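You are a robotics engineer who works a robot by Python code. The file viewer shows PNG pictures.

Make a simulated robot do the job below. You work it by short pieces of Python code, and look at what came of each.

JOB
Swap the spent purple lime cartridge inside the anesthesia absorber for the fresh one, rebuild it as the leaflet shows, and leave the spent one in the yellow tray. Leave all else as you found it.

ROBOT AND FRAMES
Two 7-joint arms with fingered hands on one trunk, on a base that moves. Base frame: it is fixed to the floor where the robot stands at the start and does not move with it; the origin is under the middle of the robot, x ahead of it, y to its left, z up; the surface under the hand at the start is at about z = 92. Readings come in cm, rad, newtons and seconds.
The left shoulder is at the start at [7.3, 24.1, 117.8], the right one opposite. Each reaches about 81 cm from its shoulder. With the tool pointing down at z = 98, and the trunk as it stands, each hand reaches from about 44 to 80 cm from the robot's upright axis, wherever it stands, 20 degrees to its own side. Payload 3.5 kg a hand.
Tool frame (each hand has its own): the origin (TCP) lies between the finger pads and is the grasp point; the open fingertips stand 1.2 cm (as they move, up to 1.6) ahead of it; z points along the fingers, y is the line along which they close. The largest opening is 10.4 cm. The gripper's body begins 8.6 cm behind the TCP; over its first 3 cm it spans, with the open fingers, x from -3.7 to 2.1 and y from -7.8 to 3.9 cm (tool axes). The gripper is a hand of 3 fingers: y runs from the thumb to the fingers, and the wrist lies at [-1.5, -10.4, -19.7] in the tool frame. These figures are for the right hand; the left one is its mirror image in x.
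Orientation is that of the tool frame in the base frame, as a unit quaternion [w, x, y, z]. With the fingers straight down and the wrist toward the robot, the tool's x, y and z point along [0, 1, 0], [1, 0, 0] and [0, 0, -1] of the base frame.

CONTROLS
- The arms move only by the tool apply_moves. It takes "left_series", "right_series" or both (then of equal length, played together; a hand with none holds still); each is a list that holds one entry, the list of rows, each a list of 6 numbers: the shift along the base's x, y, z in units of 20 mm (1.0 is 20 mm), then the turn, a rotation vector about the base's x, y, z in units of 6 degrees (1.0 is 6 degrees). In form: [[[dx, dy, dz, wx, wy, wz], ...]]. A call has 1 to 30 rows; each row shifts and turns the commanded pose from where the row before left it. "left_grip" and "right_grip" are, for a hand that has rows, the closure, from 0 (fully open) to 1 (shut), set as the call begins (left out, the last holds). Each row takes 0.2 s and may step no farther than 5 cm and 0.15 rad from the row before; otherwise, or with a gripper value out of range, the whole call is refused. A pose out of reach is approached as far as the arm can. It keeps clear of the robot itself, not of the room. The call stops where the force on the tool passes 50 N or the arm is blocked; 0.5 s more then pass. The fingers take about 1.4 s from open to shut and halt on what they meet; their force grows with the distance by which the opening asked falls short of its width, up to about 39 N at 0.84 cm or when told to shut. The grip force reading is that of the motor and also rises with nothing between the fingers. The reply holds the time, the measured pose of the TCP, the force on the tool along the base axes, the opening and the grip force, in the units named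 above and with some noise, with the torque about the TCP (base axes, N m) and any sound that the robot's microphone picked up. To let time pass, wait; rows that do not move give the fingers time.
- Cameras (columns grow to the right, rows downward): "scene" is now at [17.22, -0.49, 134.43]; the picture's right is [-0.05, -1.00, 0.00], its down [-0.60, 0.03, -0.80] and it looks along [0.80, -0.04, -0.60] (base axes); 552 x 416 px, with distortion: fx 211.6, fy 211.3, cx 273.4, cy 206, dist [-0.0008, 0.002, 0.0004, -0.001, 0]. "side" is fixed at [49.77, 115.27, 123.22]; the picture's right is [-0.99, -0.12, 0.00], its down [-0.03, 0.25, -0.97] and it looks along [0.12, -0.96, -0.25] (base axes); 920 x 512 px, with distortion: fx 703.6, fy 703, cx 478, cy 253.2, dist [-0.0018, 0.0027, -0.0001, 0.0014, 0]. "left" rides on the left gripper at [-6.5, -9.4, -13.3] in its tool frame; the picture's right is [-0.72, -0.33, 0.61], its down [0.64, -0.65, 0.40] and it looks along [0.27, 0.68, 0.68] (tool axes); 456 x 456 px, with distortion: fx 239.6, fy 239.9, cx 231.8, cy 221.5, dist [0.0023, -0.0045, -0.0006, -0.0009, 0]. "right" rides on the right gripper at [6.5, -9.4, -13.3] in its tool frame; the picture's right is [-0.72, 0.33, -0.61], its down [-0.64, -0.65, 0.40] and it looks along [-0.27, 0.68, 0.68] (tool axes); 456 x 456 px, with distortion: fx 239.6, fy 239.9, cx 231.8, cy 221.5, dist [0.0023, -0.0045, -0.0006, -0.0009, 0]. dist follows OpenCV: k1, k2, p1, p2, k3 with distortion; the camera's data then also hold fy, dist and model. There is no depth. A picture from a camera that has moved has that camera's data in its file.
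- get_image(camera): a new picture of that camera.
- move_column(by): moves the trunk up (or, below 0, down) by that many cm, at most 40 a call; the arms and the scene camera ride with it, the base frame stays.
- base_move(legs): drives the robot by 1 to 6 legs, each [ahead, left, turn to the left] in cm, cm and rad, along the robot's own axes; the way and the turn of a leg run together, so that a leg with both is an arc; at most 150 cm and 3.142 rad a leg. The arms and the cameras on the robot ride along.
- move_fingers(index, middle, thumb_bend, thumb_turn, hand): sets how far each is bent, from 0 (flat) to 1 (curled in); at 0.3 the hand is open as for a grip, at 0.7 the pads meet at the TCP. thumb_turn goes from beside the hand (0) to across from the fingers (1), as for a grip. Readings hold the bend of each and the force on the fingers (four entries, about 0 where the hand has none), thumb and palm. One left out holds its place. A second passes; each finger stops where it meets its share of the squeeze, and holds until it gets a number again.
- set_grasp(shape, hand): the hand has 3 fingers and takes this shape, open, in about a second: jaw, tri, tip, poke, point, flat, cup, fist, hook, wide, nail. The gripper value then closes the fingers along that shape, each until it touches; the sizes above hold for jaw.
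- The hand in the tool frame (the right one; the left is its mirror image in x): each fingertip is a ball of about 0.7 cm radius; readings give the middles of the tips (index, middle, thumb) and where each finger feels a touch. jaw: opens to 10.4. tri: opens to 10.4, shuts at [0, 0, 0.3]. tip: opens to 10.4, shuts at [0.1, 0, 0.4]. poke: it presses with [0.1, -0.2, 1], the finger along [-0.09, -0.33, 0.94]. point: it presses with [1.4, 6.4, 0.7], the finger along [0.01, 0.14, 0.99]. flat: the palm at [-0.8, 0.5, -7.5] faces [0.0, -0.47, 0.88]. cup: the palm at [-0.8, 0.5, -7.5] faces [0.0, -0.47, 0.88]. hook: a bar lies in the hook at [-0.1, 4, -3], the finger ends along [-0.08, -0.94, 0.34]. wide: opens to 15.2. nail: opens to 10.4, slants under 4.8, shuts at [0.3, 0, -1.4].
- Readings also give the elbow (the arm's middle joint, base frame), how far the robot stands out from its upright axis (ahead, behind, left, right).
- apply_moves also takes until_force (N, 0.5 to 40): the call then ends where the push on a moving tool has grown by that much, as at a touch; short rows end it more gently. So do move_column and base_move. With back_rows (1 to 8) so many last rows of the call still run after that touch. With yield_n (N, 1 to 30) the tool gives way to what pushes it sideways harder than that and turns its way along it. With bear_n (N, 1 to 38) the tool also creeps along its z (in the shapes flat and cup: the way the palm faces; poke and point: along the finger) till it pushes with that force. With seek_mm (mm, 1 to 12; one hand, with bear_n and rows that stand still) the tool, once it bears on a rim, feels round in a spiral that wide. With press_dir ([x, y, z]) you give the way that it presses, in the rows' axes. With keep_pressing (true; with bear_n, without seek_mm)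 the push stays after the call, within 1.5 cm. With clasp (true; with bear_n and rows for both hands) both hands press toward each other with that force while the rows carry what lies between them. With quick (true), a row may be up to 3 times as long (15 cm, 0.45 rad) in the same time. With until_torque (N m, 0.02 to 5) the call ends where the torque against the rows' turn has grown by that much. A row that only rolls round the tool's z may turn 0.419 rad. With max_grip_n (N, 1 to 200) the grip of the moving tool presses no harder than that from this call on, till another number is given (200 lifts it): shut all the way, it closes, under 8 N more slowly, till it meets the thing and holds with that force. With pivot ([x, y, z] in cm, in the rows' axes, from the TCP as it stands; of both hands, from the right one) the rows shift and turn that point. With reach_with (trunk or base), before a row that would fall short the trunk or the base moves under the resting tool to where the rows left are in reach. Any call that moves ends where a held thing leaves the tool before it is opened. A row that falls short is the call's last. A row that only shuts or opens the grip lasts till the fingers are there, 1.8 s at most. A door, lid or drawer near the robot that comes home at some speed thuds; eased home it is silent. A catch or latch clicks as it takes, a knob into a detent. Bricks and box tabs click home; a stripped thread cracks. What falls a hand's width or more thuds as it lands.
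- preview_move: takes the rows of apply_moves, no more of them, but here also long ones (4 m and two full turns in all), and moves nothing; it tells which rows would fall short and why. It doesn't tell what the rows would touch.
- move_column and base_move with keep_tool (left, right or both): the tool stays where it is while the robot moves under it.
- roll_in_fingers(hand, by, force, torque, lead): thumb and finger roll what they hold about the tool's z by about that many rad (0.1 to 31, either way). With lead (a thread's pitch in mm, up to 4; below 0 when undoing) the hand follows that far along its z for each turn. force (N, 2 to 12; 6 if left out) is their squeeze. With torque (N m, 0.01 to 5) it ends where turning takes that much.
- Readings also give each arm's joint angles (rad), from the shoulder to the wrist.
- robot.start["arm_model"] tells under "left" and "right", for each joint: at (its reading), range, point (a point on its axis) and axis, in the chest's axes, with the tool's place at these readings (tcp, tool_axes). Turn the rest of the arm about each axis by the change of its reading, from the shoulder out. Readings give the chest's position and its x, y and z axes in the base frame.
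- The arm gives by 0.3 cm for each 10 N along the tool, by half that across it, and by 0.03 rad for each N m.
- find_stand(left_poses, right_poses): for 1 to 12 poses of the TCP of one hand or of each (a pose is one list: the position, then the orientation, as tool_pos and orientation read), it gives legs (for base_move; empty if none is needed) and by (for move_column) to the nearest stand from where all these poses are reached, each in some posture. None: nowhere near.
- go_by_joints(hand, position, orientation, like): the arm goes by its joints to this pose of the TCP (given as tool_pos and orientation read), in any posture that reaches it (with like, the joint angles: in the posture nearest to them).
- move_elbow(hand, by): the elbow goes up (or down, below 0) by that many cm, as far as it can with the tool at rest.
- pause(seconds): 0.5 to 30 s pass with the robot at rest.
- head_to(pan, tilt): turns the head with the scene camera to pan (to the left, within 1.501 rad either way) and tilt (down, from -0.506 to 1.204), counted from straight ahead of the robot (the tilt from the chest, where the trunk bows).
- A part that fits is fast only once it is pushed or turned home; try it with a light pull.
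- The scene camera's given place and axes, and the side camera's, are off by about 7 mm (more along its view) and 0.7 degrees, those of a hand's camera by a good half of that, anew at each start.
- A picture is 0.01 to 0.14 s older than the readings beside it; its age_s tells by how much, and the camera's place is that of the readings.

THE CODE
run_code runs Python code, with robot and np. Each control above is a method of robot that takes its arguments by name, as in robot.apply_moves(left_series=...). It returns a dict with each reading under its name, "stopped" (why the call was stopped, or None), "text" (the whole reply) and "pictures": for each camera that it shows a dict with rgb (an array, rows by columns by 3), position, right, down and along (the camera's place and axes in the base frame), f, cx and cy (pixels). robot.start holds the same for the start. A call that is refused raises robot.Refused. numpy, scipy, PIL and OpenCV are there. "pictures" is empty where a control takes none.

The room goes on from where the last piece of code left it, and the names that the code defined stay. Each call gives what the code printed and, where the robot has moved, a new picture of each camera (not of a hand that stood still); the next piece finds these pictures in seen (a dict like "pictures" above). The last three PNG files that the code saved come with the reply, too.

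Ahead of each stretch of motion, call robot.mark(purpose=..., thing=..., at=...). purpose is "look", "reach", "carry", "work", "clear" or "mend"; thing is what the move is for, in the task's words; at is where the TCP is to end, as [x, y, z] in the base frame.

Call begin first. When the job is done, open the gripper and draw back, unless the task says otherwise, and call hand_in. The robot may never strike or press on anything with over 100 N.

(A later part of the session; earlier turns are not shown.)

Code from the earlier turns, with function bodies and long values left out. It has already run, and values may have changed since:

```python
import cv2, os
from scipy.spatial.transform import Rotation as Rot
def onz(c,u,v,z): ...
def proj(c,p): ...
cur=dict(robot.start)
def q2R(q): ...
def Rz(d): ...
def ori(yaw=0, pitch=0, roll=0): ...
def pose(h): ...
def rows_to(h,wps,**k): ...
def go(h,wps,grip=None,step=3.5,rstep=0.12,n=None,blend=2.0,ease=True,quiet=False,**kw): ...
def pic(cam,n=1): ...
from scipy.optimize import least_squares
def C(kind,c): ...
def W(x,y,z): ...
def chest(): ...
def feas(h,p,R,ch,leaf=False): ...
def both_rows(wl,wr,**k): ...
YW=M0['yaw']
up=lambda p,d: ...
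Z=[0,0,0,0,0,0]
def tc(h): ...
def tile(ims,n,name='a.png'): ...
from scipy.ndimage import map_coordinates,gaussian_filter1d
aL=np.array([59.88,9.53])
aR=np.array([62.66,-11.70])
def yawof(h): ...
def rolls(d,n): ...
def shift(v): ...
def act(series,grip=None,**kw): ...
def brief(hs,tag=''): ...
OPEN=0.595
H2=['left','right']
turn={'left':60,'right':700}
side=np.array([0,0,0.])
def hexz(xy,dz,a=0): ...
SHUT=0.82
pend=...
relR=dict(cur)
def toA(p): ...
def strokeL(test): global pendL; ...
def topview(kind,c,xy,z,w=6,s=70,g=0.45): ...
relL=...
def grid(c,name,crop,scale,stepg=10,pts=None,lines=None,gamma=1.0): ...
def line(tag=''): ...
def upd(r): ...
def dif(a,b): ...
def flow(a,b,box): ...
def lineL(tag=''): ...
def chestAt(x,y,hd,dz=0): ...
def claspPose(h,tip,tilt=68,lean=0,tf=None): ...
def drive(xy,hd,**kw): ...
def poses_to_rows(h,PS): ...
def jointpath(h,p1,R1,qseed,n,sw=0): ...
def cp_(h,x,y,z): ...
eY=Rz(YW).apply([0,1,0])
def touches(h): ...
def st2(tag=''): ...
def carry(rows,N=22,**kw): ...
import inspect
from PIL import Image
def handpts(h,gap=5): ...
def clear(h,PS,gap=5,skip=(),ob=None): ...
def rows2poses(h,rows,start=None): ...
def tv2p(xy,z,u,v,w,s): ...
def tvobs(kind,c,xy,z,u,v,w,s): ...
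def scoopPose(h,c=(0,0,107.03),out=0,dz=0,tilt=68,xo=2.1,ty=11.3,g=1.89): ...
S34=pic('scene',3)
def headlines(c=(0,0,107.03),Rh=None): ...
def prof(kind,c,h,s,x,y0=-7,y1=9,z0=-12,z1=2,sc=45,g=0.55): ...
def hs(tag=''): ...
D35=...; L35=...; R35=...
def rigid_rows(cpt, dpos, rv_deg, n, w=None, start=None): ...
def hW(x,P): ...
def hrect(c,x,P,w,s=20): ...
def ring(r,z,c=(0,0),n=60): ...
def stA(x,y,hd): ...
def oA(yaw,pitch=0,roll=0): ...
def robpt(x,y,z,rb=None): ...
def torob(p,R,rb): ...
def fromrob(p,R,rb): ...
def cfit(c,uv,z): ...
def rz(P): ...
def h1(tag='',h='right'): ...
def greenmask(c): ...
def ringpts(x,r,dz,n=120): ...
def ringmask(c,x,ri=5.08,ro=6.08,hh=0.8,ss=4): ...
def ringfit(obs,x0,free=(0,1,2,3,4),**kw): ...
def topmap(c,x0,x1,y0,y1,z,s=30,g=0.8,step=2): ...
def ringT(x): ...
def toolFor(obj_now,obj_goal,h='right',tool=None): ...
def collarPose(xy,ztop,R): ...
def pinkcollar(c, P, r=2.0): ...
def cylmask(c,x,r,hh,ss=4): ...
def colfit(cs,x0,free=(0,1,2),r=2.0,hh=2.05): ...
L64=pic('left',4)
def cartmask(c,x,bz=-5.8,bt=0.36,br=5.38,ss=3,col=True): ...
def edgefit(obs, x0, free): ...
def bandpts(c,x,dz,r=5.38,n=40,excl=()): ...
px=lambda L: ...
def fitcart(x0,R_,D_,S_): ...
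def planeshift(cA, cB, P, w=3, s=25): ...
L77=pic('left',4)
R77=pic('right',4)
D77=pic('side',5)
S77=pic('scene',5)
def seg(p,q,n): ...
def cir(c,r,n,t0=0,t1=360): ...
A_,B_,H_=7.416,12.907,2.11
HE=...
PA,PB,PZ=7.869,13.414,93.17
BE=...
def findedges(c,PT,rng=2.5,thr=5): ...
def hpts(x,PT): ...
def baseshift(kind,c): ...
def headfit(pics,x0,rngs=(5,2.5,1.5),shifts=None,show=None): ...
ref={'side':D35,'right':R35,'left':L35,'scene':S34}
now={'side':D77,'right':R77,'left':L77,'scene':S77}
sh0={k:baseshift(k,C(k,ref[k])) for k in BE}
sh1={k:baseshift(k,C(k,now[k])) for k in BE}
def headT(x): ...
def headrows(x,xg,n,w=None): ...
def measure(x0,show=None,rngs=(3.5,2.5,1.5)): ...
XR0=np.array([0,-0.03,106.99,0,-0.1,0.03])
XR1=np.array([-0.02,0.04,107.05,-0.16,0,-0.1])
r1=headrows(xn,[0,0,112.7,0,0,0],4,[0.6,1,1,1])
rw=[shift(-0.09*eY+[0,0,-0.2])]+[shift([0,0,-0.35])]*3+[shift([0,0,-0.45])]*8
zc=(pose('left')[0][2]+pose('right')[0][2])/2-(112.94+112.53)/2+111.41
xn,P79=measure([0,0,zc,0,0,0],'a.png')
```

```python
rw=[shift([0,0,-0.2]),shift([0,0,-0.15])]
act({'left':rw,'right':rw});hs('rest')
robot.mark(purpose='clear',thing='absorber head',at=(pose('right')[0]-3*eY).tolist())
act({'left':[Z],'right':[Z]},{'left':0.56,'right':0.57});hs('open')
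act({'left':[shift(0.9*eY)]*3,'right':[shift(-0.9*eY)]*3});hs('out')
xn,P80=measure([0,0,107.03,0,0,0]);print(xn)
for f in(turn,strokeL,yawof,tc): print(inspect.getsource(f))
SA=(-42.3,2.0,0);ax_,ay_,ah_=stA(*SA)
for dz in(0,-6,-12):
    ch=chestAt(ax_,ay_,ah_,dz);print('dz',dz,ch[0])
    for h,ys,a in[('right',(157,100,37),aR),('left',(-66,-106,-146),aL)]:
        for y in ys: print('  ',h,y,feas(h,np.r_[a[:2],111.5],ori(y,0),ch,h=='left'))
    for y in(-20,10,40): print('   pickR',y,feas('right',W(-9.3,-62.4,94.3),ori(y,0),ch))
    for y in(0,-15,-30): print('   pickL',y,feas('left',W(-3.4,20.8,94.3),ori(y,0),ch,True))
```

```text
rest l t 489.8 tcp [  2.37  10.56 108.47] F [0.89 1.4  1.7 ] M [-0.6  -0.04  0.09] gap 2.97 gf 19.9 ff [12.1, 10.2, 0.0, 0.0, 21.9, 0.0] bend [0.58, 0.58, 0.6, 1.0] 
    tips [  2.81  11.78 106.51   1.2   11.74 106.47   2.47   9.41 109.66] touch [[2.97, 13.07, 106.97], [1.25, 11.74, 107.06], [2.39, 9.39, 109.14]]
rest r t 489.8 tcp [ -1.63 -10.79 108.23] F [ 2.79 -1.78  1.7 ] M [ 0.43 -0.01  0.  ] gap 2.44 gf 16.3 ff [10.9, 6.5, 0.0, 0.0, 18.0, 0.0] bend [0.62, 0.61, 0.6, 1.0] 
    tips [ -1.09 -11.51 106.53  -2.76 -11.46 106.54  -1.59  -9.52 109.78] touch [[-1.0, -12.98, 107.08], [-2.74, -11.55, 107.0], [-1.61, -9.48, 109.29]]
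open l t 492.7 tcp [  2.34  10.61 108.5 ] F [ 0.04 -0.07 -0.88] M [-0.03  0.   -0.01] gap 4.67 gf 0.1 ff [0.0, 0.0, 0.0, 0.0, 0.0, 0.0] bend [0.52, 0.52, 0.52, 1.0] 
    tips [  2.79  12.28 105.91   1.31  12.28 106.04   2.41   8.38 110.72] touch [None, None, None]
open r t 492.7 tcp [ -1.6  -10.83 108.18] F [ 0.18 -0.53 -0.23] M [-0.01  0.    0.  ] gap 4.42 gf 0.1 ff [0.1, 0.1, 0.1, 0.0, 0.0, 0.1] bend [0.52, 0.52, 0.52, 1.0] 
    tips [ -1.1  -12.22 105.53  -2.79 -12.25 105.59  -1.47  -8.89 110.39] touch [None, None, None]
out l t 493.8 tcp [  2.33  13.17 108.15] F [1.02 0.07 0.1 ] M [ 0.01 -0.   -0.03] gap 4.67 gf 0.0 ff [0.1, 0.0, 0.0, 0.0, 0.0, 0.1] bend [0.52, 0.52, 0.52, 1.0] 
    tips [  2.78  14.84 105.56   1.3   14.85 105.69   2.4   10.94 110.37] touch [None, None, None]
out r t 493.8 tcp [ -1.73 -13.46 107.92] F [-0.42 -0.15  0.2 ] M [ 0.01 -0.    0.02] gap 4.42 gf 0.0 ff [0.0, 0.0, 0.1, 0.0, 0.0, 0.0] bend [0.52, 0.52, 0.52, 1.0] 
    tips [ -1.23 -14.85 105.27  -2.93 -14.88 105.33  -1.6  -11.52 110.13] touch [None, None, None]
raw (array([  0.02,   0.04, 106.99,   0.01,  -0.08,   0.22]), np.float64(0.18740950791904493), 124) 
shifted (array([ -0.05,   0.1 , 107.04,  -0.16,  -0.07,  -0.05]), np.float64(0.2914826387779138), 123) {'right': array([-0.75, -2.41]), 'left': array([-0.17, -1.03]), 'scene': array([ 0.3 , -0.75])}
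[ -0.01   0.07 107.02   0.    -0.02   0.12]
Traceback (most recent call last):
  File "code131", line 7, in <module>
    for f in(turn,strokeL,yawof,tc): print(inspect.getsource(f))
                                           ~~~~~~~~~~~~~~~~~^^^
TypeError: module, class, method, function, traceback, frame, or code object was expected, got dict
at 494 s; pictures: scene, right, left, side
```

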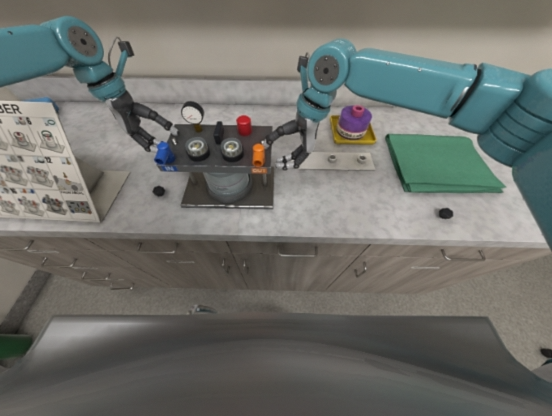

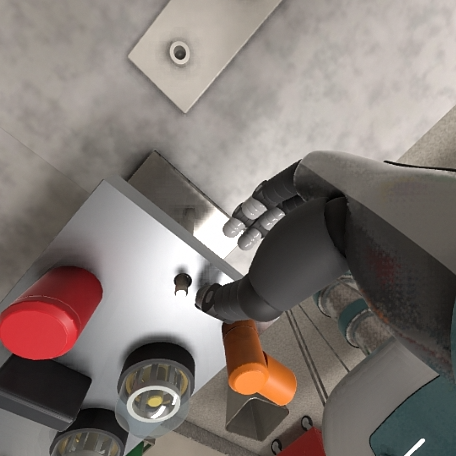

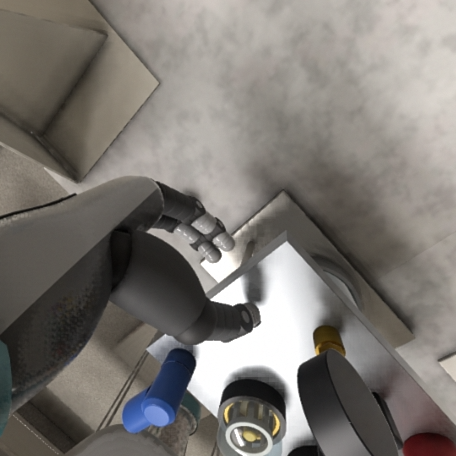

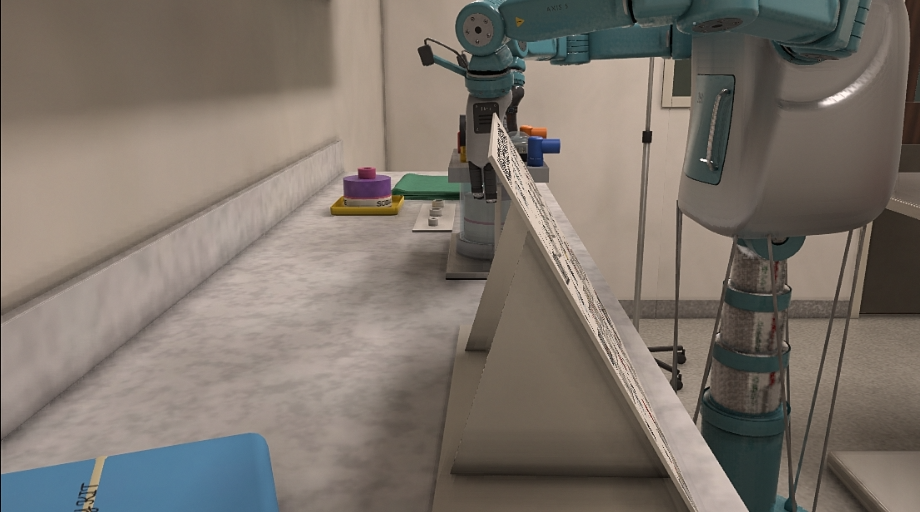

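```python
print(turn,side,pend,OPEN,SHUT,aL,aR,toA(np.r_[aL[:2],0]),toA(np.r_[aR[:2],0]))
SA=(-42.3,2.0,0);ax_,ay_,ah_=stA(*SA)
print(chest()[0])
for dz in(0,-6,-12):
    ch=chestAt(ax_,ay_,ah_,dz);print('dz',dz,ch[0])
    for h,ys,a in[('right',(157,100,37),aR),('left',(-66,-106,-146),aL)]:
        for y in ys: print('  ',h,y,feas(h,np.r_[a[:2],111.5],ori(y,0),ch,h=='left'))
    for y in(-20,10,40): print('   pickR',y,feas('right',W(-9.3,-62.4,94.3),ori(y,0),ch))
    for y in(0,-15,-30): print('   pickL',y,feas('left',W(-3.4,20.8,94.3),ori(y,0),ch,True))
print({k:relR[k] for k in('right_tool_pos','right_joint angles','right_elbow','chest position','robot x, y, heading')},{k:relL[k] for k in('left_tool_pos','left_joint angles','left_elbow')})
```

```text
{'left': 1520, 'right': 1540} [0. 0. 0.] [-0.03 -0.1   0.35] 0.595 0.82 [59.88  9.53] [ 62.66 -11.7 ] [-0.04 10.69  0.  ] [ -0.04 -10.72   0.  ]
[ 14.41 -21.71 130.24]
dz 0 [ 21.66  -4.16 130.24]
   right 157 -0.33j6 -0.09j6  0.13j6  0.33j6  0.38j5  0.09j5 -0.80j6
   right 100  0.09j6  0.37j6  0.66j6  0.67j4  0.49j3  0.09j3 -0.56j6
   right 37  0.05j6  0.24j4  0.24j4  0.24j4  0.24j4  0.10j3 -0.17j6
   left -66  0.18j6/11  0.46j6/11  0.53j4/13  0.53j4/15  0.53j3/17  0.15j3/19 -0.52j5/19
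   left -106  0.01j6/10  0.27j6/ 9  0.53j6/11  0.72j5/14  0.41j5/17  0.02j5/19 -0.42j5/20
   left -146 -0.30j6/12 -0.08j6/10  0.13j6/11  0.32j6/14  0.37j5/18  0.08j5/21 -0.22j5/23
   pickR -20  0.70j6  0.86j1  0.62j1  0.32j1  0.34j3 -1.97j3  0.43j6
   pickR 10  0.58j6  0.79j6  0.70j1  0.42j1  0.21j3 -2.03j3  0.22j6
   pickR 40  0.37j6  0.54j6  0.71j6 -0.41j3 -0.71j3  0.00j5  0.08j6
   pickL 0  0.22j4/15  0.22j4/14  0.22j4/14  0.22j4/14  0.22j4/14 -0.34j2/15 -0.05j2/15
   pickL -15  0.25j4/13  0.25j4/13  0.25j4/12  0.25j4/12  0.25j4/12 -0.33j2/13 -0.05j2/13
   pickL -30  0.32j4/10  0.32j4/10  0.32j4/10  0.32j4/10  0.32j4/10 -0.30j2/10 -0.04j2/10
dz -6 [ 21.66  -4.16 124.24]
   right 157 -0.37j6 -0.15j6  0.07j6  0.25j6  0.30j5  0.03j5 -0.90j6
   right 100  0.03j6  0.31j6  0.59j6  0.69j4  0.44j5  0.02j5 -0.66j6
   right 37 -0.09j6  0.17j6  0.27j4  0.27j4  0.27j4  0.13j3 -0.33j6
   left -66  0.10j6/ 7  0.39j6/10  0.56j4/12  0.56j4/14  0.56j4/17  0.18j3/18 -0.41j5/19
   left -106 -0.05j6/ 7  0.21j6/ 8  0.46j6/ 9  0.63j5/12  0.33j5/16 -0.03j5/18 -0.42j5/20
   left -146 -0.35j6/10 -0.14j6/ 9  0.06j6/10  0.24j6/13  0.30j5/16  0.03j5/20 -0.26j5/22
   pickR -20  0.54j6  0.74j6  0.51j1  0.42j3 -2.31j3 -1.77j3  0.26j6
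   pickR 10  0.46j6  0.68j6  0.57j1  0.38j3 -2.36j3 -1.78j3  0.07j6
   pickR 40  0.27j6  0.45j6  0.64j6 -0.00j3 -2.51j3 -1.27j3 -0.07j6
   pickL 0  0.11j4/14  0.11j4/13  0.11j4/13  0.11j4/13  0.11j4/14 -0.03j3/14 -0.07j2/15
   pickL -15  0.14j4/13  0.14j4/12  0.14j4/12  0.15j4/12  0.15j4/12 -0.08j3/13 -0.06j2/13
   pickL -30  0.21j4/10  0.21j4/10  0.21j4/10  0.21j4/10  0.21j4/10 -0.12j3/10 -0.04j2/10
dz -12 [ 21.66  -4.16 118.24]
   right 157 -0.41j6 -0.20j6 -0.01j6  0.16j6  0.23j5 -0.02j5 -0.96j6
   right 100 -0.02j6  0.26j6  0.52j6  0.64j5  0.34j5 -0.04j5 -0.72j6
   right 37 -0.18j6  0.09j6  0.35j4  0.35j4  0.35j4  0.17j3 -0.44j6
   left -66  0.03j6/ 5  0.32j6/ 8  0.61j6/11  0.63j4/14  0.60j3/16  0.20j5/18 -0.38j5/19
   left -106 -0.09j6/ 6  0.16j6/ 6  0.39j6/ 8  0.54j5/11  0.25j5/15 -0.08j5/17 -0.44j5/19
   left -146 -0.40j6/10 -0.20j6/ 8 -0.02j6/ 9  0.14j6/11  0.23j5/15 -0.03j5/18 -0.29j5/21
   pickR -20  0.40j6  0.61j6  0.40j1  0.61j2 -1.96j3 -1.65j3  0.11j6
   pickR 10  0.36j6  0.59j6  0.43j1  0.66j2 -1.97j3 -1.65j3 -0.06j6
   pickR 40  0.18j6  0.37j6  0.57j6  0.55j3 -1.74j3 -1.34j3 -0.20j6
   pickL 0  0.03j6/10  0.05j4/11  0.05j4/12  0.05j4/13  0.05j4/14 -0.02j3/15 -0.10j2/15
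   pickL -15  0.08j4/11  0.08j4/11  0.08j4/11  0.08j4/12  0.08j4/12 -0.10j3/13 -0.10j6/13
   pickL -30  0.15j4/ 9  0.15j4/10  0.15j4/10  0.15j4/10  0.15j4/10 -0.16j3/10 -0.23j6/10
{'right_tool_pos': [62.48, -11.82, 112.13], 'right_joint angles': [1.676, 0.546, -1.534, 1.429, 2.251, -1.712, -1.669], 'right_elbow': [55.63, -36.74, 130.36], 'chest position': [22.05, -3.45, 129.12], 'robot x, y, heading': [19.37, -4.01, 0.128]} {'left_tool_pos': [60.03, 9.72, 112.13], 'left_joint angles': [1.934, 0.775, -1.819, 1.997, 1.82, -0.799, -0.138], 'left_elbow': [40.95, 42.29, 134.4]}
at 494 s; pictures: none, as the robot has not moved
```

```python
def darkfit(cs,x0,free=(0,1),thr=None):
    x0=np.array(x0,float);T=[]
    for c in cs:
        g=c['rgb'].astype(float).mean(2);m=nutmask(c,x0);wt=cv2.dilate((m>0).astype(np.uint8),np.ones((9,9)))>0
        lo=np.percentile(g[m>0.9],60) if (m>0.9).sum()>3 else g[wt].min();hi=np.percentile(g[wt&(m==0)],50)
        T.append((c,cv2.GaussianBlur(np.clip((hi-g)/(hi-lo)*1.4-0.2,0,1),(0,0),1.0),wt))
    def f(v):
        x=x0.copy();x[list(free)]=v;return np.concatenate([(cv2.GaussianBlur(nutmask(c,x),(0,0),1.0)-g)[wt] for c,g,wt in T])
    s=least_squares(f,x0[list(free)],jac=lambda v:np.stack([(f(v+d)-f(v-d))/0.1 for d in np.eye(len(free))*0.05],1),loss='soft_l1',f_scale=0.2,max_nfev=20)
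    x=x0.copy();x[list(free)]=s.x;return x
def nutmask(c,x): return cylmask(c,x,1.45,1.5)
nLa=darkfit([C('left',L77),C('left',L64),C('scene',P80['scene'])],[-3.4,20.8,94.55,0,0]);nRa=darkfit([C('scene',S77),C('scene',P80['scene'])],[-9.3,-62.4,94.55,0,0]);print(nLa,nRa)
ims=[]
for k,c,x in[('left',L77,nLa),('left',L64,nLa),('scene',P80['scene'],nLa),('scene',P80['scene'],nRa)]: ims.append(topview(k,c,W(*x[:3])[:2],94.55,w=7,s=45))
tile(ims,4,'a.png')
rbA=np.array([ax_,ay_,np.radians(ah_)]);rb=np.array(cur['robot x, y, heading'])
oNR=ori(5,0);oNL=ori(-12,0)
wR=fromrob(*torob(W(nRa[0],nRa[1],103),oNR,rbA),rb);wL=fromrob(*torob(W(nLa[0]-4,nLa[1]+1,118.5),oNL,rbA),rb);print(toA(wR[0]),toA(wL[0]))
pl,Rl=pose('left');pr,Rr=pose('right')
mix=lambda A,B,s:Rot.from_rotvec((B*A.inv()).as_rotvec()*s)*A
wl=[(up(pl,9)+1.3*eY,Rl),(W(-4,14,123),mix(Rl,wL[1],0.35)),wL]
wr=[(up(pr,2)-5*eY,Rr),(W(-7,-35,112),mix(Rr,wR[1],0.3)),wR]
a,b=both_rows(wl,wr,step=4.2,rstep=0.135)
print(len(a),clear('left',rows2poses('left',a),4.5),clear('right',rows2poses('right',b),4.5))
t=robot.preview_move(left_series=[a],right_series=[b])['text'];print(t)
```

```text
[-3.28 20.98 94.55  0.    0.  ] [ -9.2  -61.74  94.55   0.     0.  ]
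[-17.58 -77.67 103.  ] [-17.09   6.06 118.5 ]
19 {'head': (1.3, 0, 0), 'elbL': (4.9, 15, 12), 'gauge': (2.2, 0, 24), 'domes': (4.7, 0, 24), 'rodL': (1.6, 0, 24)} {'head': (0.8, 0, 24), 'elbR': (2.4, 0, 24), 'domes': (5.6, 0, 24), 'rodR': (1.6, 0, 24)}
left hand would fall short: row 19 (row 19: joint 4 at its end (1 is at the shoulder); short by 0.4 cm and 0.017 rad; the last pose is in reach with the trunk moved by -5.0 cm; with reach_with the robot looks for a place from which the rows are in reach)
left fingertips at the last pose, as now bent (base frame): [[46.5, 1.6, 118.2], [46.8, 3.2, 118.2], [40.6, 3.4, 118.3]]
right fingertips at the last pose, as now bent (base frame): [[56.9, -79.4, 102.6], [57.1, -81.1, 102.6], [51.0, -80.6, 102.7]]
at 494 s; pictures: scene, side, a.png
```

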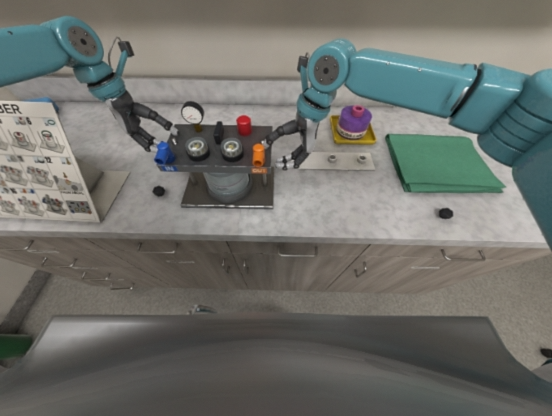

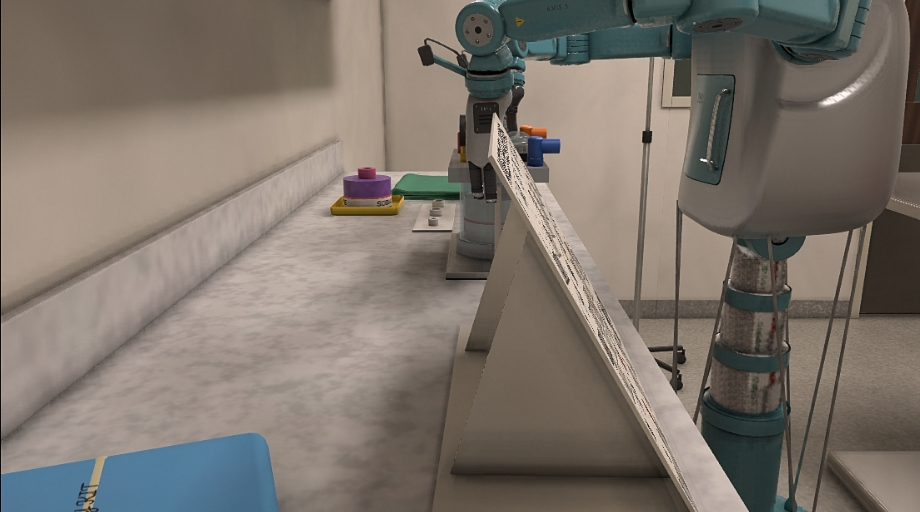

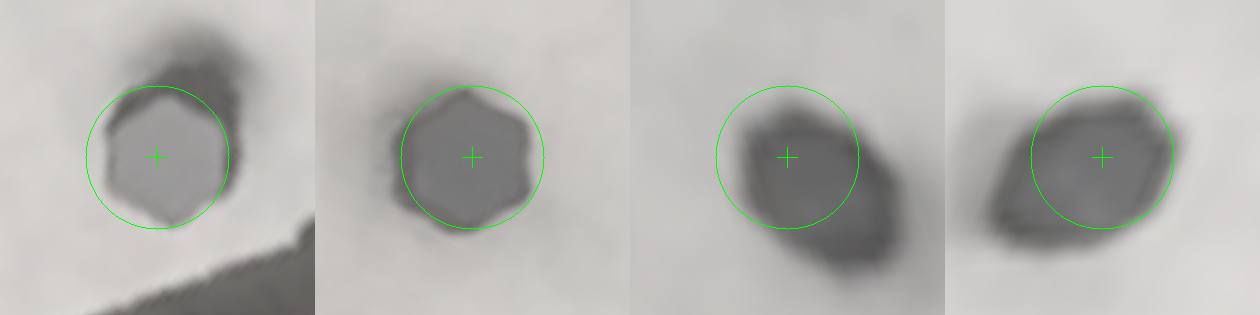

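```python
wL=fromrob(*torob(W(-1.3,20.5,117.8),oNL,rbA),rb)
wl=[(up(pl,9)+1.3*eY,Rl),(W(-3,13.5,122.5),mix(Rl,wL[1],0.35)),wL]
a,b=both_rows(wl,wr,step=4.2,rstep=0.135)
print(len(a),clear('left',rows2poses('left',a),4.5),clear('right',rows2poses('right',b),4.5))
t=robot.preview_move(left_series=[a],right_series=[b])['text'];print(t)
if 'every row' in t:
    robot.mark(purpose='reach',thing='black nuts',at=W(nRa[0],nRa[1],94.25).tolist())
    act({'left':a,'right':b});print(cur['stopped'])
    if cur['stopped'] is None:
        drive([ax_,ay_],ah_)
        upd(robot.set_grasp(shape='tip',hand='right'))
        for h in H2: print(h,toA(pose(h)[0]),cur[h+'_joint angles'],toA(cur[h+'_elbow']))
        R81=pic('right',3);L81=pic('left',3)
        nR2=darkfit([C('right',R81)],nRa);nL2=darkfit([C('left',L81)],nLa);print(nR2,nL2)
        tile([topview('right',R81,W(*nR2[:3])[:2],94.55,w=7,s=60),topview('left',L81,W(*nL2[:3])[:2],94.55,w=7,s=60)],2,'a.png')
```

```text
19 {'head': (1.3, 0, 0), 'elbL': (4.2, 15, 12), 'gauge': (2.2, 0, 24), 'domes': (4.3, 18, 12), 'rodL': (1.6, 0, 24)} {'head': (0.8, 0, 24), 'elbR': (2.4, 0, 24), 'domes': (5.6, 0, 24), 'rodR': (1.6, 0, 24)}
every row is in reach
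left fingertips at the last pose, as now bent (base frame): [[52.6, 1.0, 117.5], [52.9, 2.5, 117.5], [46.8, 2.7, 117.6]]
right fingertips at the last pose, as now bent (base frame): [[56.9, -79.4, 102.6], [57.1, -81.1, 102.6], [51.0, -80.6, 102.7]]
None
base [19.55, -4.52, 0.129] None [47.7, 24.0, 55.2, 69.9]
left [ -1.12  20.53 117.9 ] [2.107, 1.047, -1.782, 2.32, 1.344, -1.178, 1.016] [-21.75  51.06 137.15]
right [ -9.43 -61.74 103.2 ] [1.688, 1.902, -1.827, 1.571, 1.801, -0.749, -0.41] [-45.01 -51.1  128.54]
[ -9.11 -62.3   94.55   0.     0.  ] [-3.35 20.76 94.55  0.    0.  ]
at 505 s; pictures: scene, right, left, side, a.png
```

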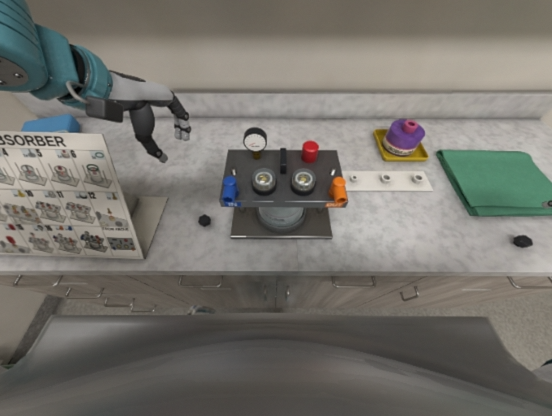

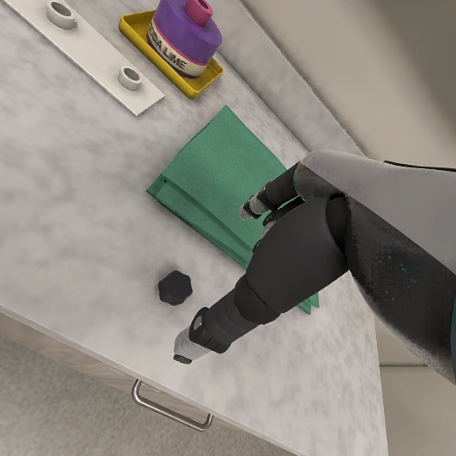

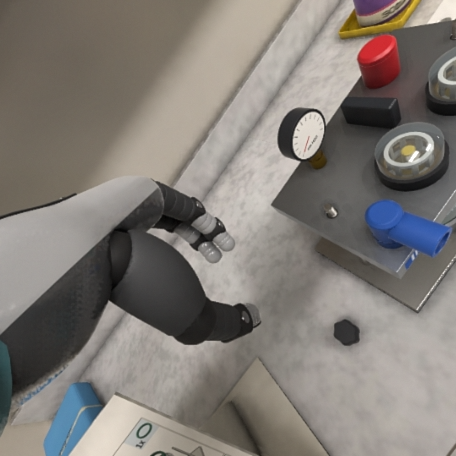

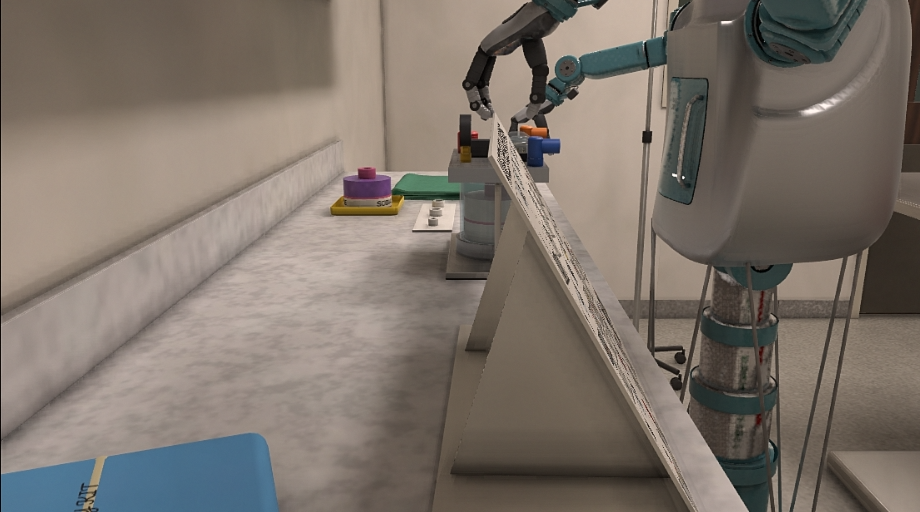

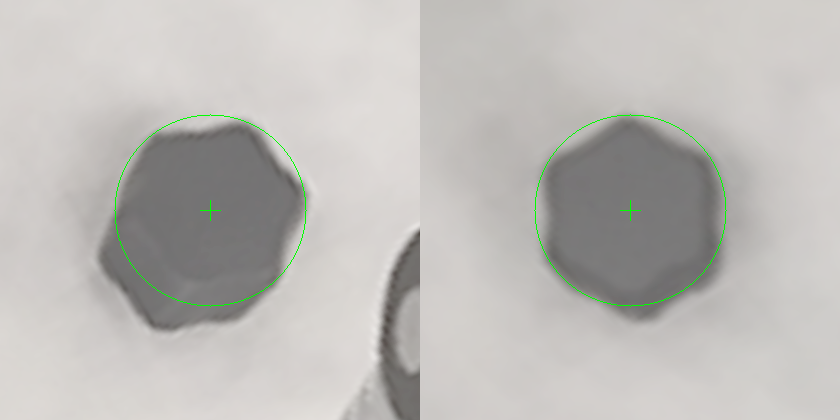

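```python
oNR=ori(12,0);pg=W(-9.03,-62.36,94.22)
go('right',[(up(pg,4),oNR),(pg,oNR)],grip=OPEN-0.03,step=2.0,quiet=True);line('down')
e=pg-pose('right')[0];print(e)
act({'right':[Z]},SHUT,max_grip_n=11);line('grip');gripNR=dict(cur)
R82=pic('right',3)
hovR=np.r_[aR[:2],115.0]
robot.mark(purpose='carry',thing='right black nut',at=np.r_[aR[:2],112.0].tolist())
p0,R0_=pose('right')
wp=[(up(p0,5),R0_),(W(-5,-38,108),ori(70,0)),(W(-1,-19,116.3),ori(135,0)),(up(hovR,1.3),ori(152,0)),(hovR,ori(152,0))]
rows=rows_to('right',wp,step=4,rstep=0.135,blend=3);print(len(rows),clear('right',rows2poses('right',rows),3))
t=robot.preview_move(right_series=[rows])['text'];print(t)
Image.fromarray(prof('right',R82,'right',cur,0.0,-5,5,-4,4,80)).save('a.png')
```

```text
down 508.9 [60.43, -63.94, 94.12] F  [0.5, -0.4, -0.6] M [0.0, 0.02, 0.02] gap 3.99 gf 0.0 [0.0, 0.0, 0.0, 0.0, 0.0, 0.1] [[-0.1, 2.66, 0.41], [-0.9, -0.46, -4.71], [0.01, -2.81, 0.37]] None 
[ 0.   -0.13  0.1 ]
grip 510.0 [60.42, -63.96, 94.11] F [-0.22, -0.13, 0.08] [1.0, 0.3, 0.0] M [-0.03, 0.0, 0.02] gap 2.74 gf 11.0 [8.9, 0.0, 0.0, 0.1, 9.0, 0.0] [[0.1, 2.08, 0.4], [-0.92, -0.46, -5.24], [-0.01, -2.03, 0.32]] [[0.06, 1.64, 0.42], None, [-0.07, -1.46, 0.31]] 
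21 {'head': (4.7, 20, 0), 'elbR': (1.8, 20, 0), 'cap': (3.9, 20, 12), 'domes': (1.9, 20, 12), 'rodR': (3.3, 20, 24), 'towel': (4.5, 0, 13), 'counter': (2.6, 0, 24), 'shelf': (5.5, 19, 40)}
every row is in reach
right fingertips at the last pose, as now bent (base frame): [[60.7, -10.9, 114.6], [63.3, -11.2, 120.2], [64.3, -12.7, 114.7]]
at 510 s; pictures: scene, right, side, a.png
```

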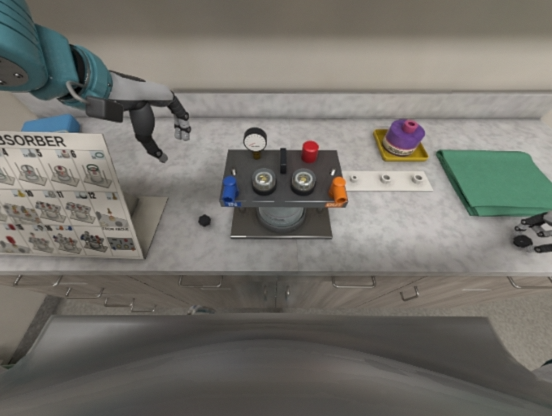

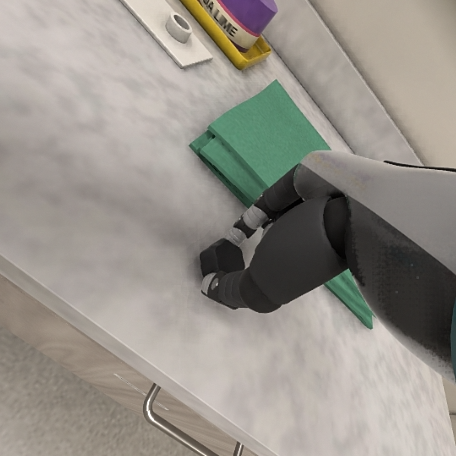

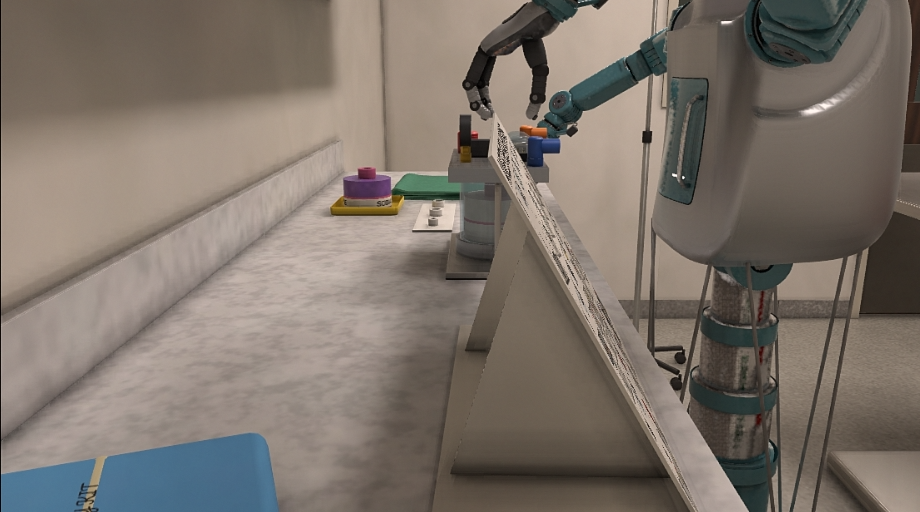

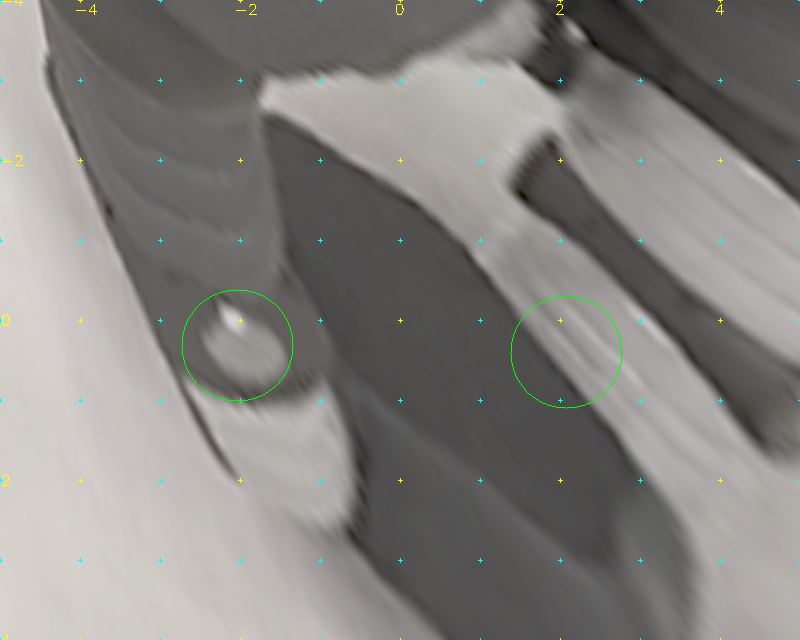

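```python
act({'right':rows});line('hover');print(cur['right_joint angles'],cur['right_elbow'])
R83=pic('right',4);S83=pic('scene',5);D83=pic('side',4);cur83=dict(cur)
p,R=pose('right');print(toA(p))
def circ3(p,R,r,z,n=40): return np.array([p+R.apply([r*np.cos(t),r*np.sin(t),z]) for t in np.linspace(0,2*np.pi,n)])
ln=[circ3(p,R,1.55,-0.42),circ3(p,R,1.55,1.1),ring(0.4,110.8,(-0.04,-10.72)),ring(0.58,109.14,(-0.04,-10.7))]
a=grid(C('right',R83),'t.png',(170,215,270,315),6,10,lines=ln,gamma=0.5)
p2,R2=np.array(gripNR['right_tool_pos']),q2R(gripNR['right_orientation'])
b=grid(C('right',R82),'t.png',(170,215,270,315),6,10,lines=[circ3(p2,R2,1.55,-0.42),circ3(p2,R2,1.55,1.1)],gamma=0.5);tile([a,b],2,'a.png')
grid(C('scene',S83),'b.png',(300,125,370,195),10,10,lines=ln,gamma=0.6);
```

```text
hover 514.6 [62.59, -11.73, 114.9] F  [1.3, -0.2, -0.2] M [0.02, -0.01, 0.02] gap 2.81 gf 10.9 [9.4, 0.1, 0.0, 0.1, 9.2, 0.0] [[0.1, 2.08, 0.4], [-0.84, -0.29, -5.99], [-0.03, -2.0, 0.19]] [[0.14, 1.73, 0.45], None, [-0.05, -1.57, 0.25]] 
[1.778, 0.55, -1.644, 1.429, 2.332, -1.63, -1.623] [55.05, -37.16, 133.68]
[ -0.11 -10.74 114.9 ]
at 515 s; pictures: scene, right, side, a.png, b.png
```

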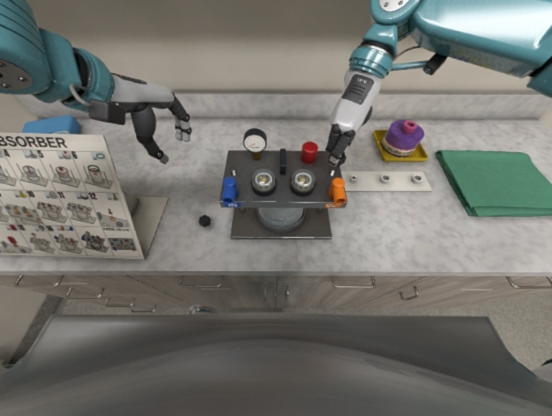

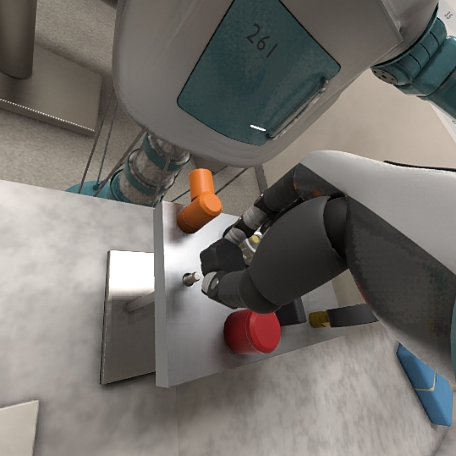

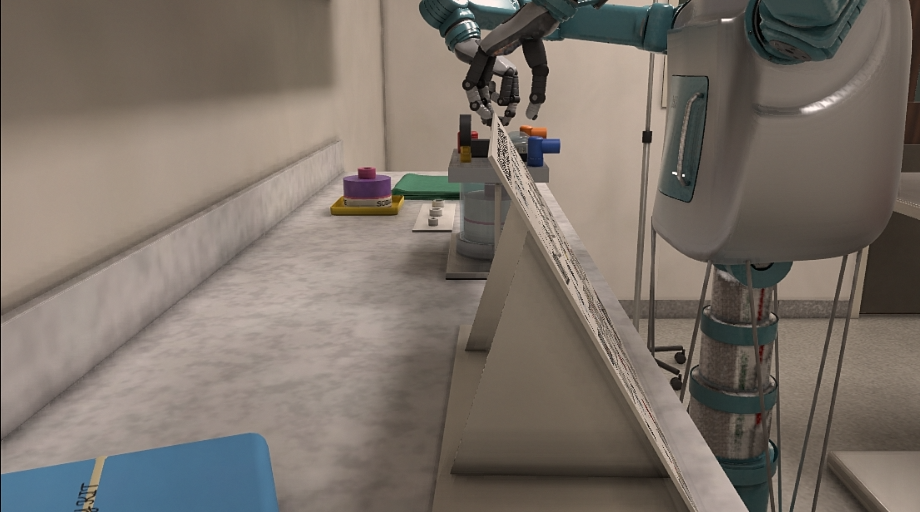

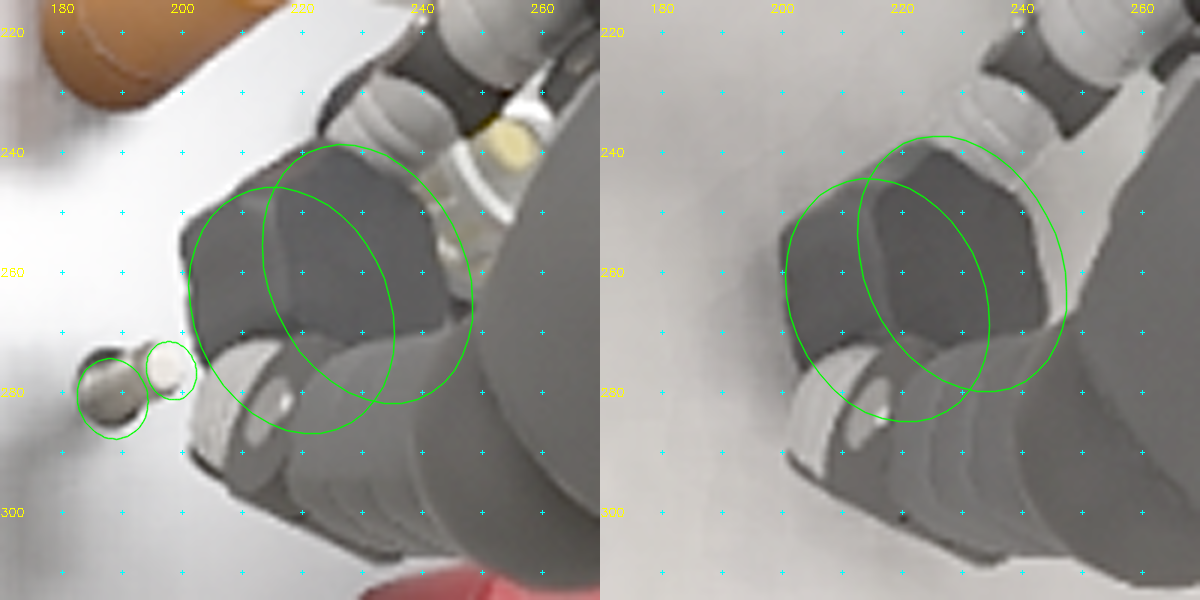

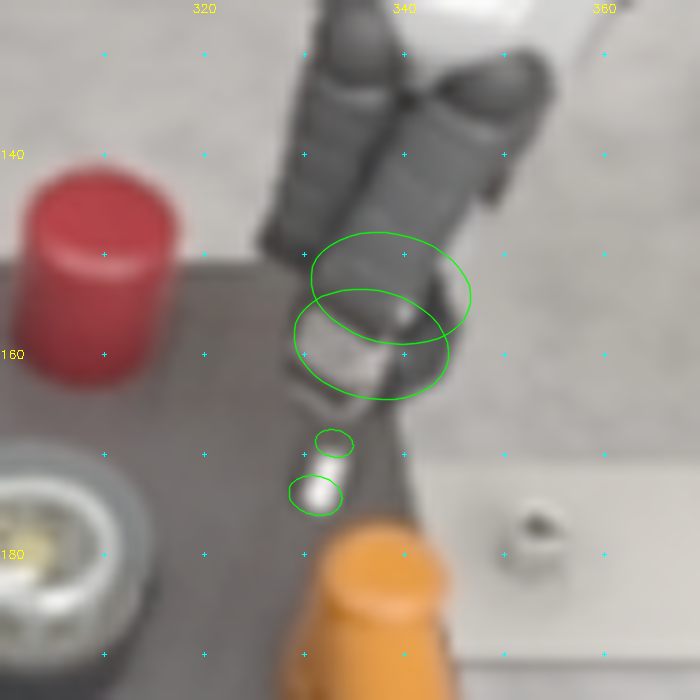

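```python
c=C('right',R83);zt=p[2]+0.42
V=np.array([onz(c,u,v,zt) for u,v in[(222.8,238),(240.5,249.3),(244.5,270),(217.7,269.7),(214.3,249.0)]])
def hexc(V,idx):
    s=least_squares(lambda x:(V[:,:2]-x[:2]-x[2]*np.c_[np.cos(x[3]+np.radians(60)*np.array(idx)),np.sin(x[3]+np.radians(60)*np.array(idx))]).ravel(),[*V[:,:2].mean(0),1.5,np.arctan2(*(V[0,:2]-V[:,:2].mean(0))[::-1])]);return s.x,np.abs(s.fun).max()
hx,e=hexc(V,[0,-1,-2,-4,-5]);print(hx,e)
Vb=np.array([onz(c,u,v,zt-1.5) for u,v in[(199.8,253.5)]]);print('bottom vertex',Vb[0,:2]-V[4,:2])
rod=onz(c,197.9,275.8,110.8);hole=onz(c,188.2,279.3,109.14);print('rod',rod,'hole',hole,'nut-tcp',hx[:2]-p[:2],'rod-nut',rod[:2]-hx[:2])
```

```text
[ 62.59 -11.94   1.43  -2.94] 0.2100836838500303
bottom vertex [-0.13 -0.22]
rod [ 62.62 -11.72 110.8 ] hole [ 62.51 -11.7  109.14] nut-tcp [-0.   -0.21] rod-nut [0.03 0.22]
at 515 s; pictures: none, as the robot has not moved
```

```python
axR=np.array([62.65,-11.6])
oS=ori(156,0)
go('right',[(np.r_[axR,113.8],oS),(np.r_[axR,113.1],oS)],n=3,quiet=True);line('above')
act({'right':[shift([0,0,-0.3])]*6},until_force=2.5);line('touch')
R84=pic('right',3)
grid(C('right',R84),'a.png',(150,200,290,340),6,10,gamma=0.5);
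```

```text
above 515.6 [62.63, -11.62, 113.1] F  [-0.7, -0.2, 0.1] M [-0.01, 0.02, 0.01] gap 2.81 gf 10.5 [9.2, 0.0, 0.0, 0.0, 9.4, 0.1] [[0.1, 2.08, 0.4], [-0.84, -0.29, -5.99], [-0.03, -2.0, 0.19]] [[0.1, 1.73, 0.36], None, [-0.01, -1.55, 0.28]] 
touch 516.8 [62.59, -11.71, 112.69] F  [0.8, -0.1, -0.1] M [0.0, -0.03, -0.02] gap 2.87 gf 10.7 [9.3, 0.0, 0.1, 0.0, 9.7, 0.1] [[0.1, 2.08, 0.4], [-0.84, -0.29, -5.99], [-0.03, -2.0, 0.19]] [[0.05, 1.62, 0.42], None, [-0.08, -1.53, 0.26]] stopped in row 3 (right hand): the force on the tool changed by as much as was asked; the commanded pose now lies on the row's line, as far along as the tool got
at 517 s; pictures: scene, right, side, a.png
```

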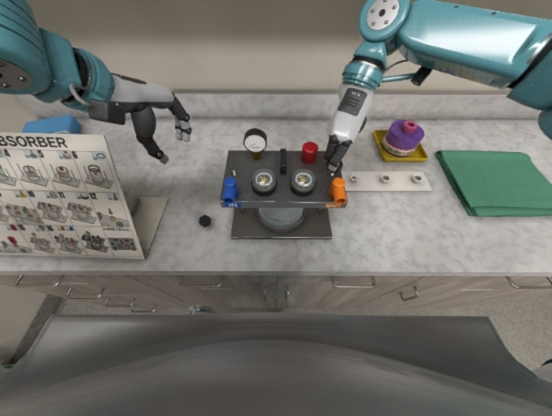

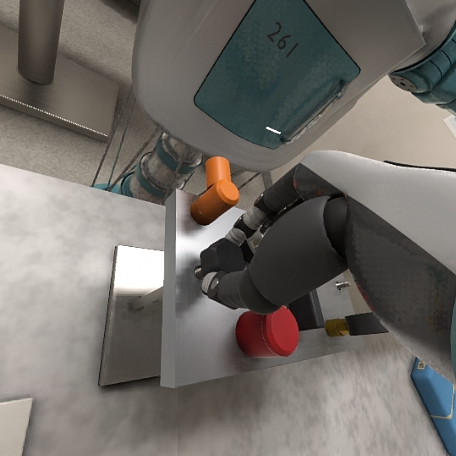

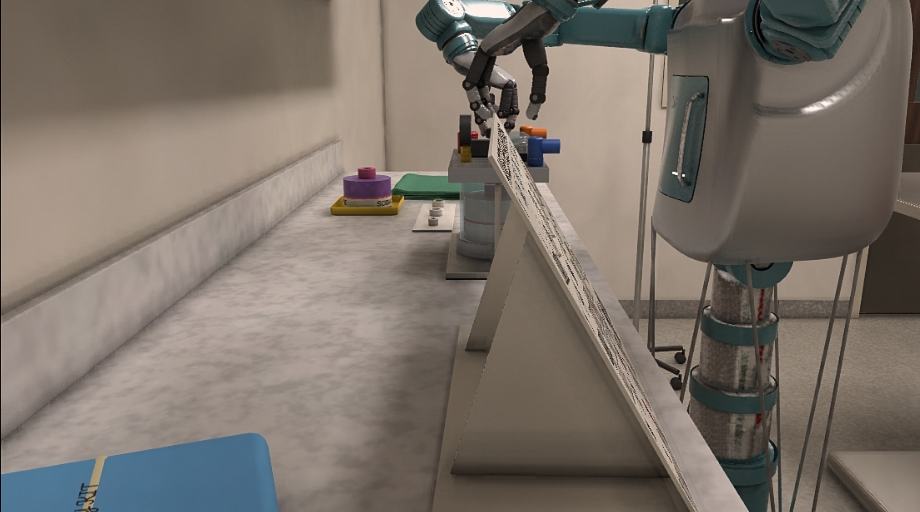

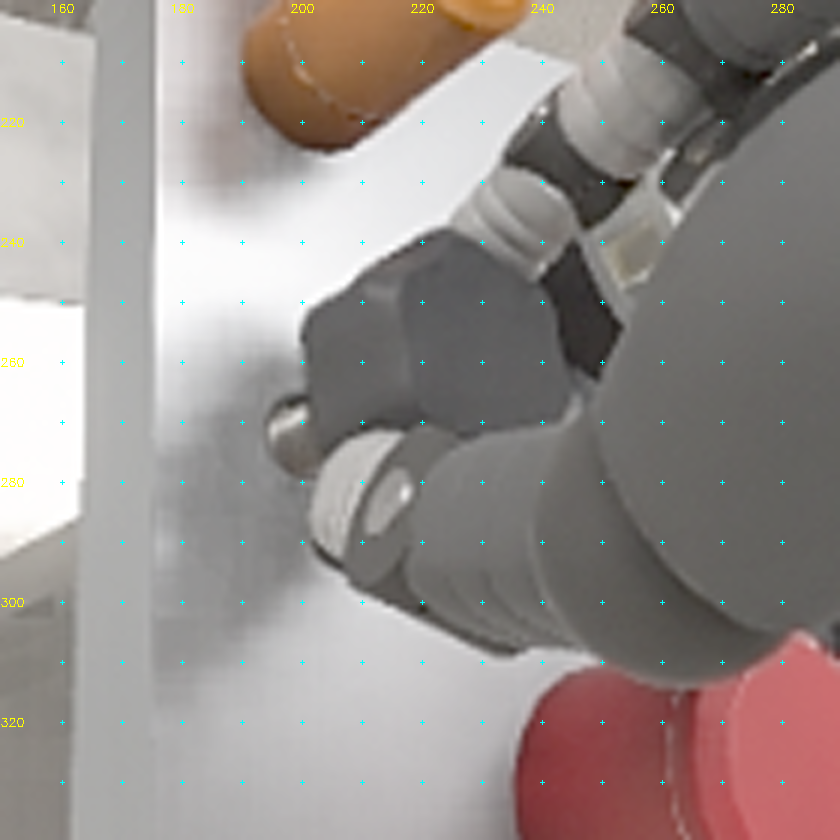

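```python
a=grid(C('right',R84),'t.png',(190,228,254,292),11,4,gamma=0.4);b=grid(C('right',R82),'t.png',(190,228,254,292),11,4,gamma=0.4)
def stretch(im): 
    g=im.astype(float);return np.clip((g-90)*3.0,0,255).astype(np.uint8)
tile([stretch(a),stretch(b)],2,'a.png')
L84=pic('left',3);S84=pic('scene',6);D84=pic('side',4)
p,R=pose('right');ln=[circ3(p,R,1.55,-0.4),circ3(p,R,1.55,1.2),circ3(p,R,0.9,1.86),ring(0.4,110.8,(-0.04,-10.72)),ring(0.58,109.14,(-0.04,-10.7))]
a=grid(C('left',L84),'t.png',(406,0,456,60),10,0,gamma=0.6);b=grid(C('scene',S84),'t.png',(310,135,360,195),10,0,gamma=0.6);c=grid(C('side',D84),'t.png',(475,100,525,160),10,0,gamma=0.6,lines=ln);tile([a,b,c],3,'b.png')
```

```text
at 517 s; pictures: a.png, b.png
```

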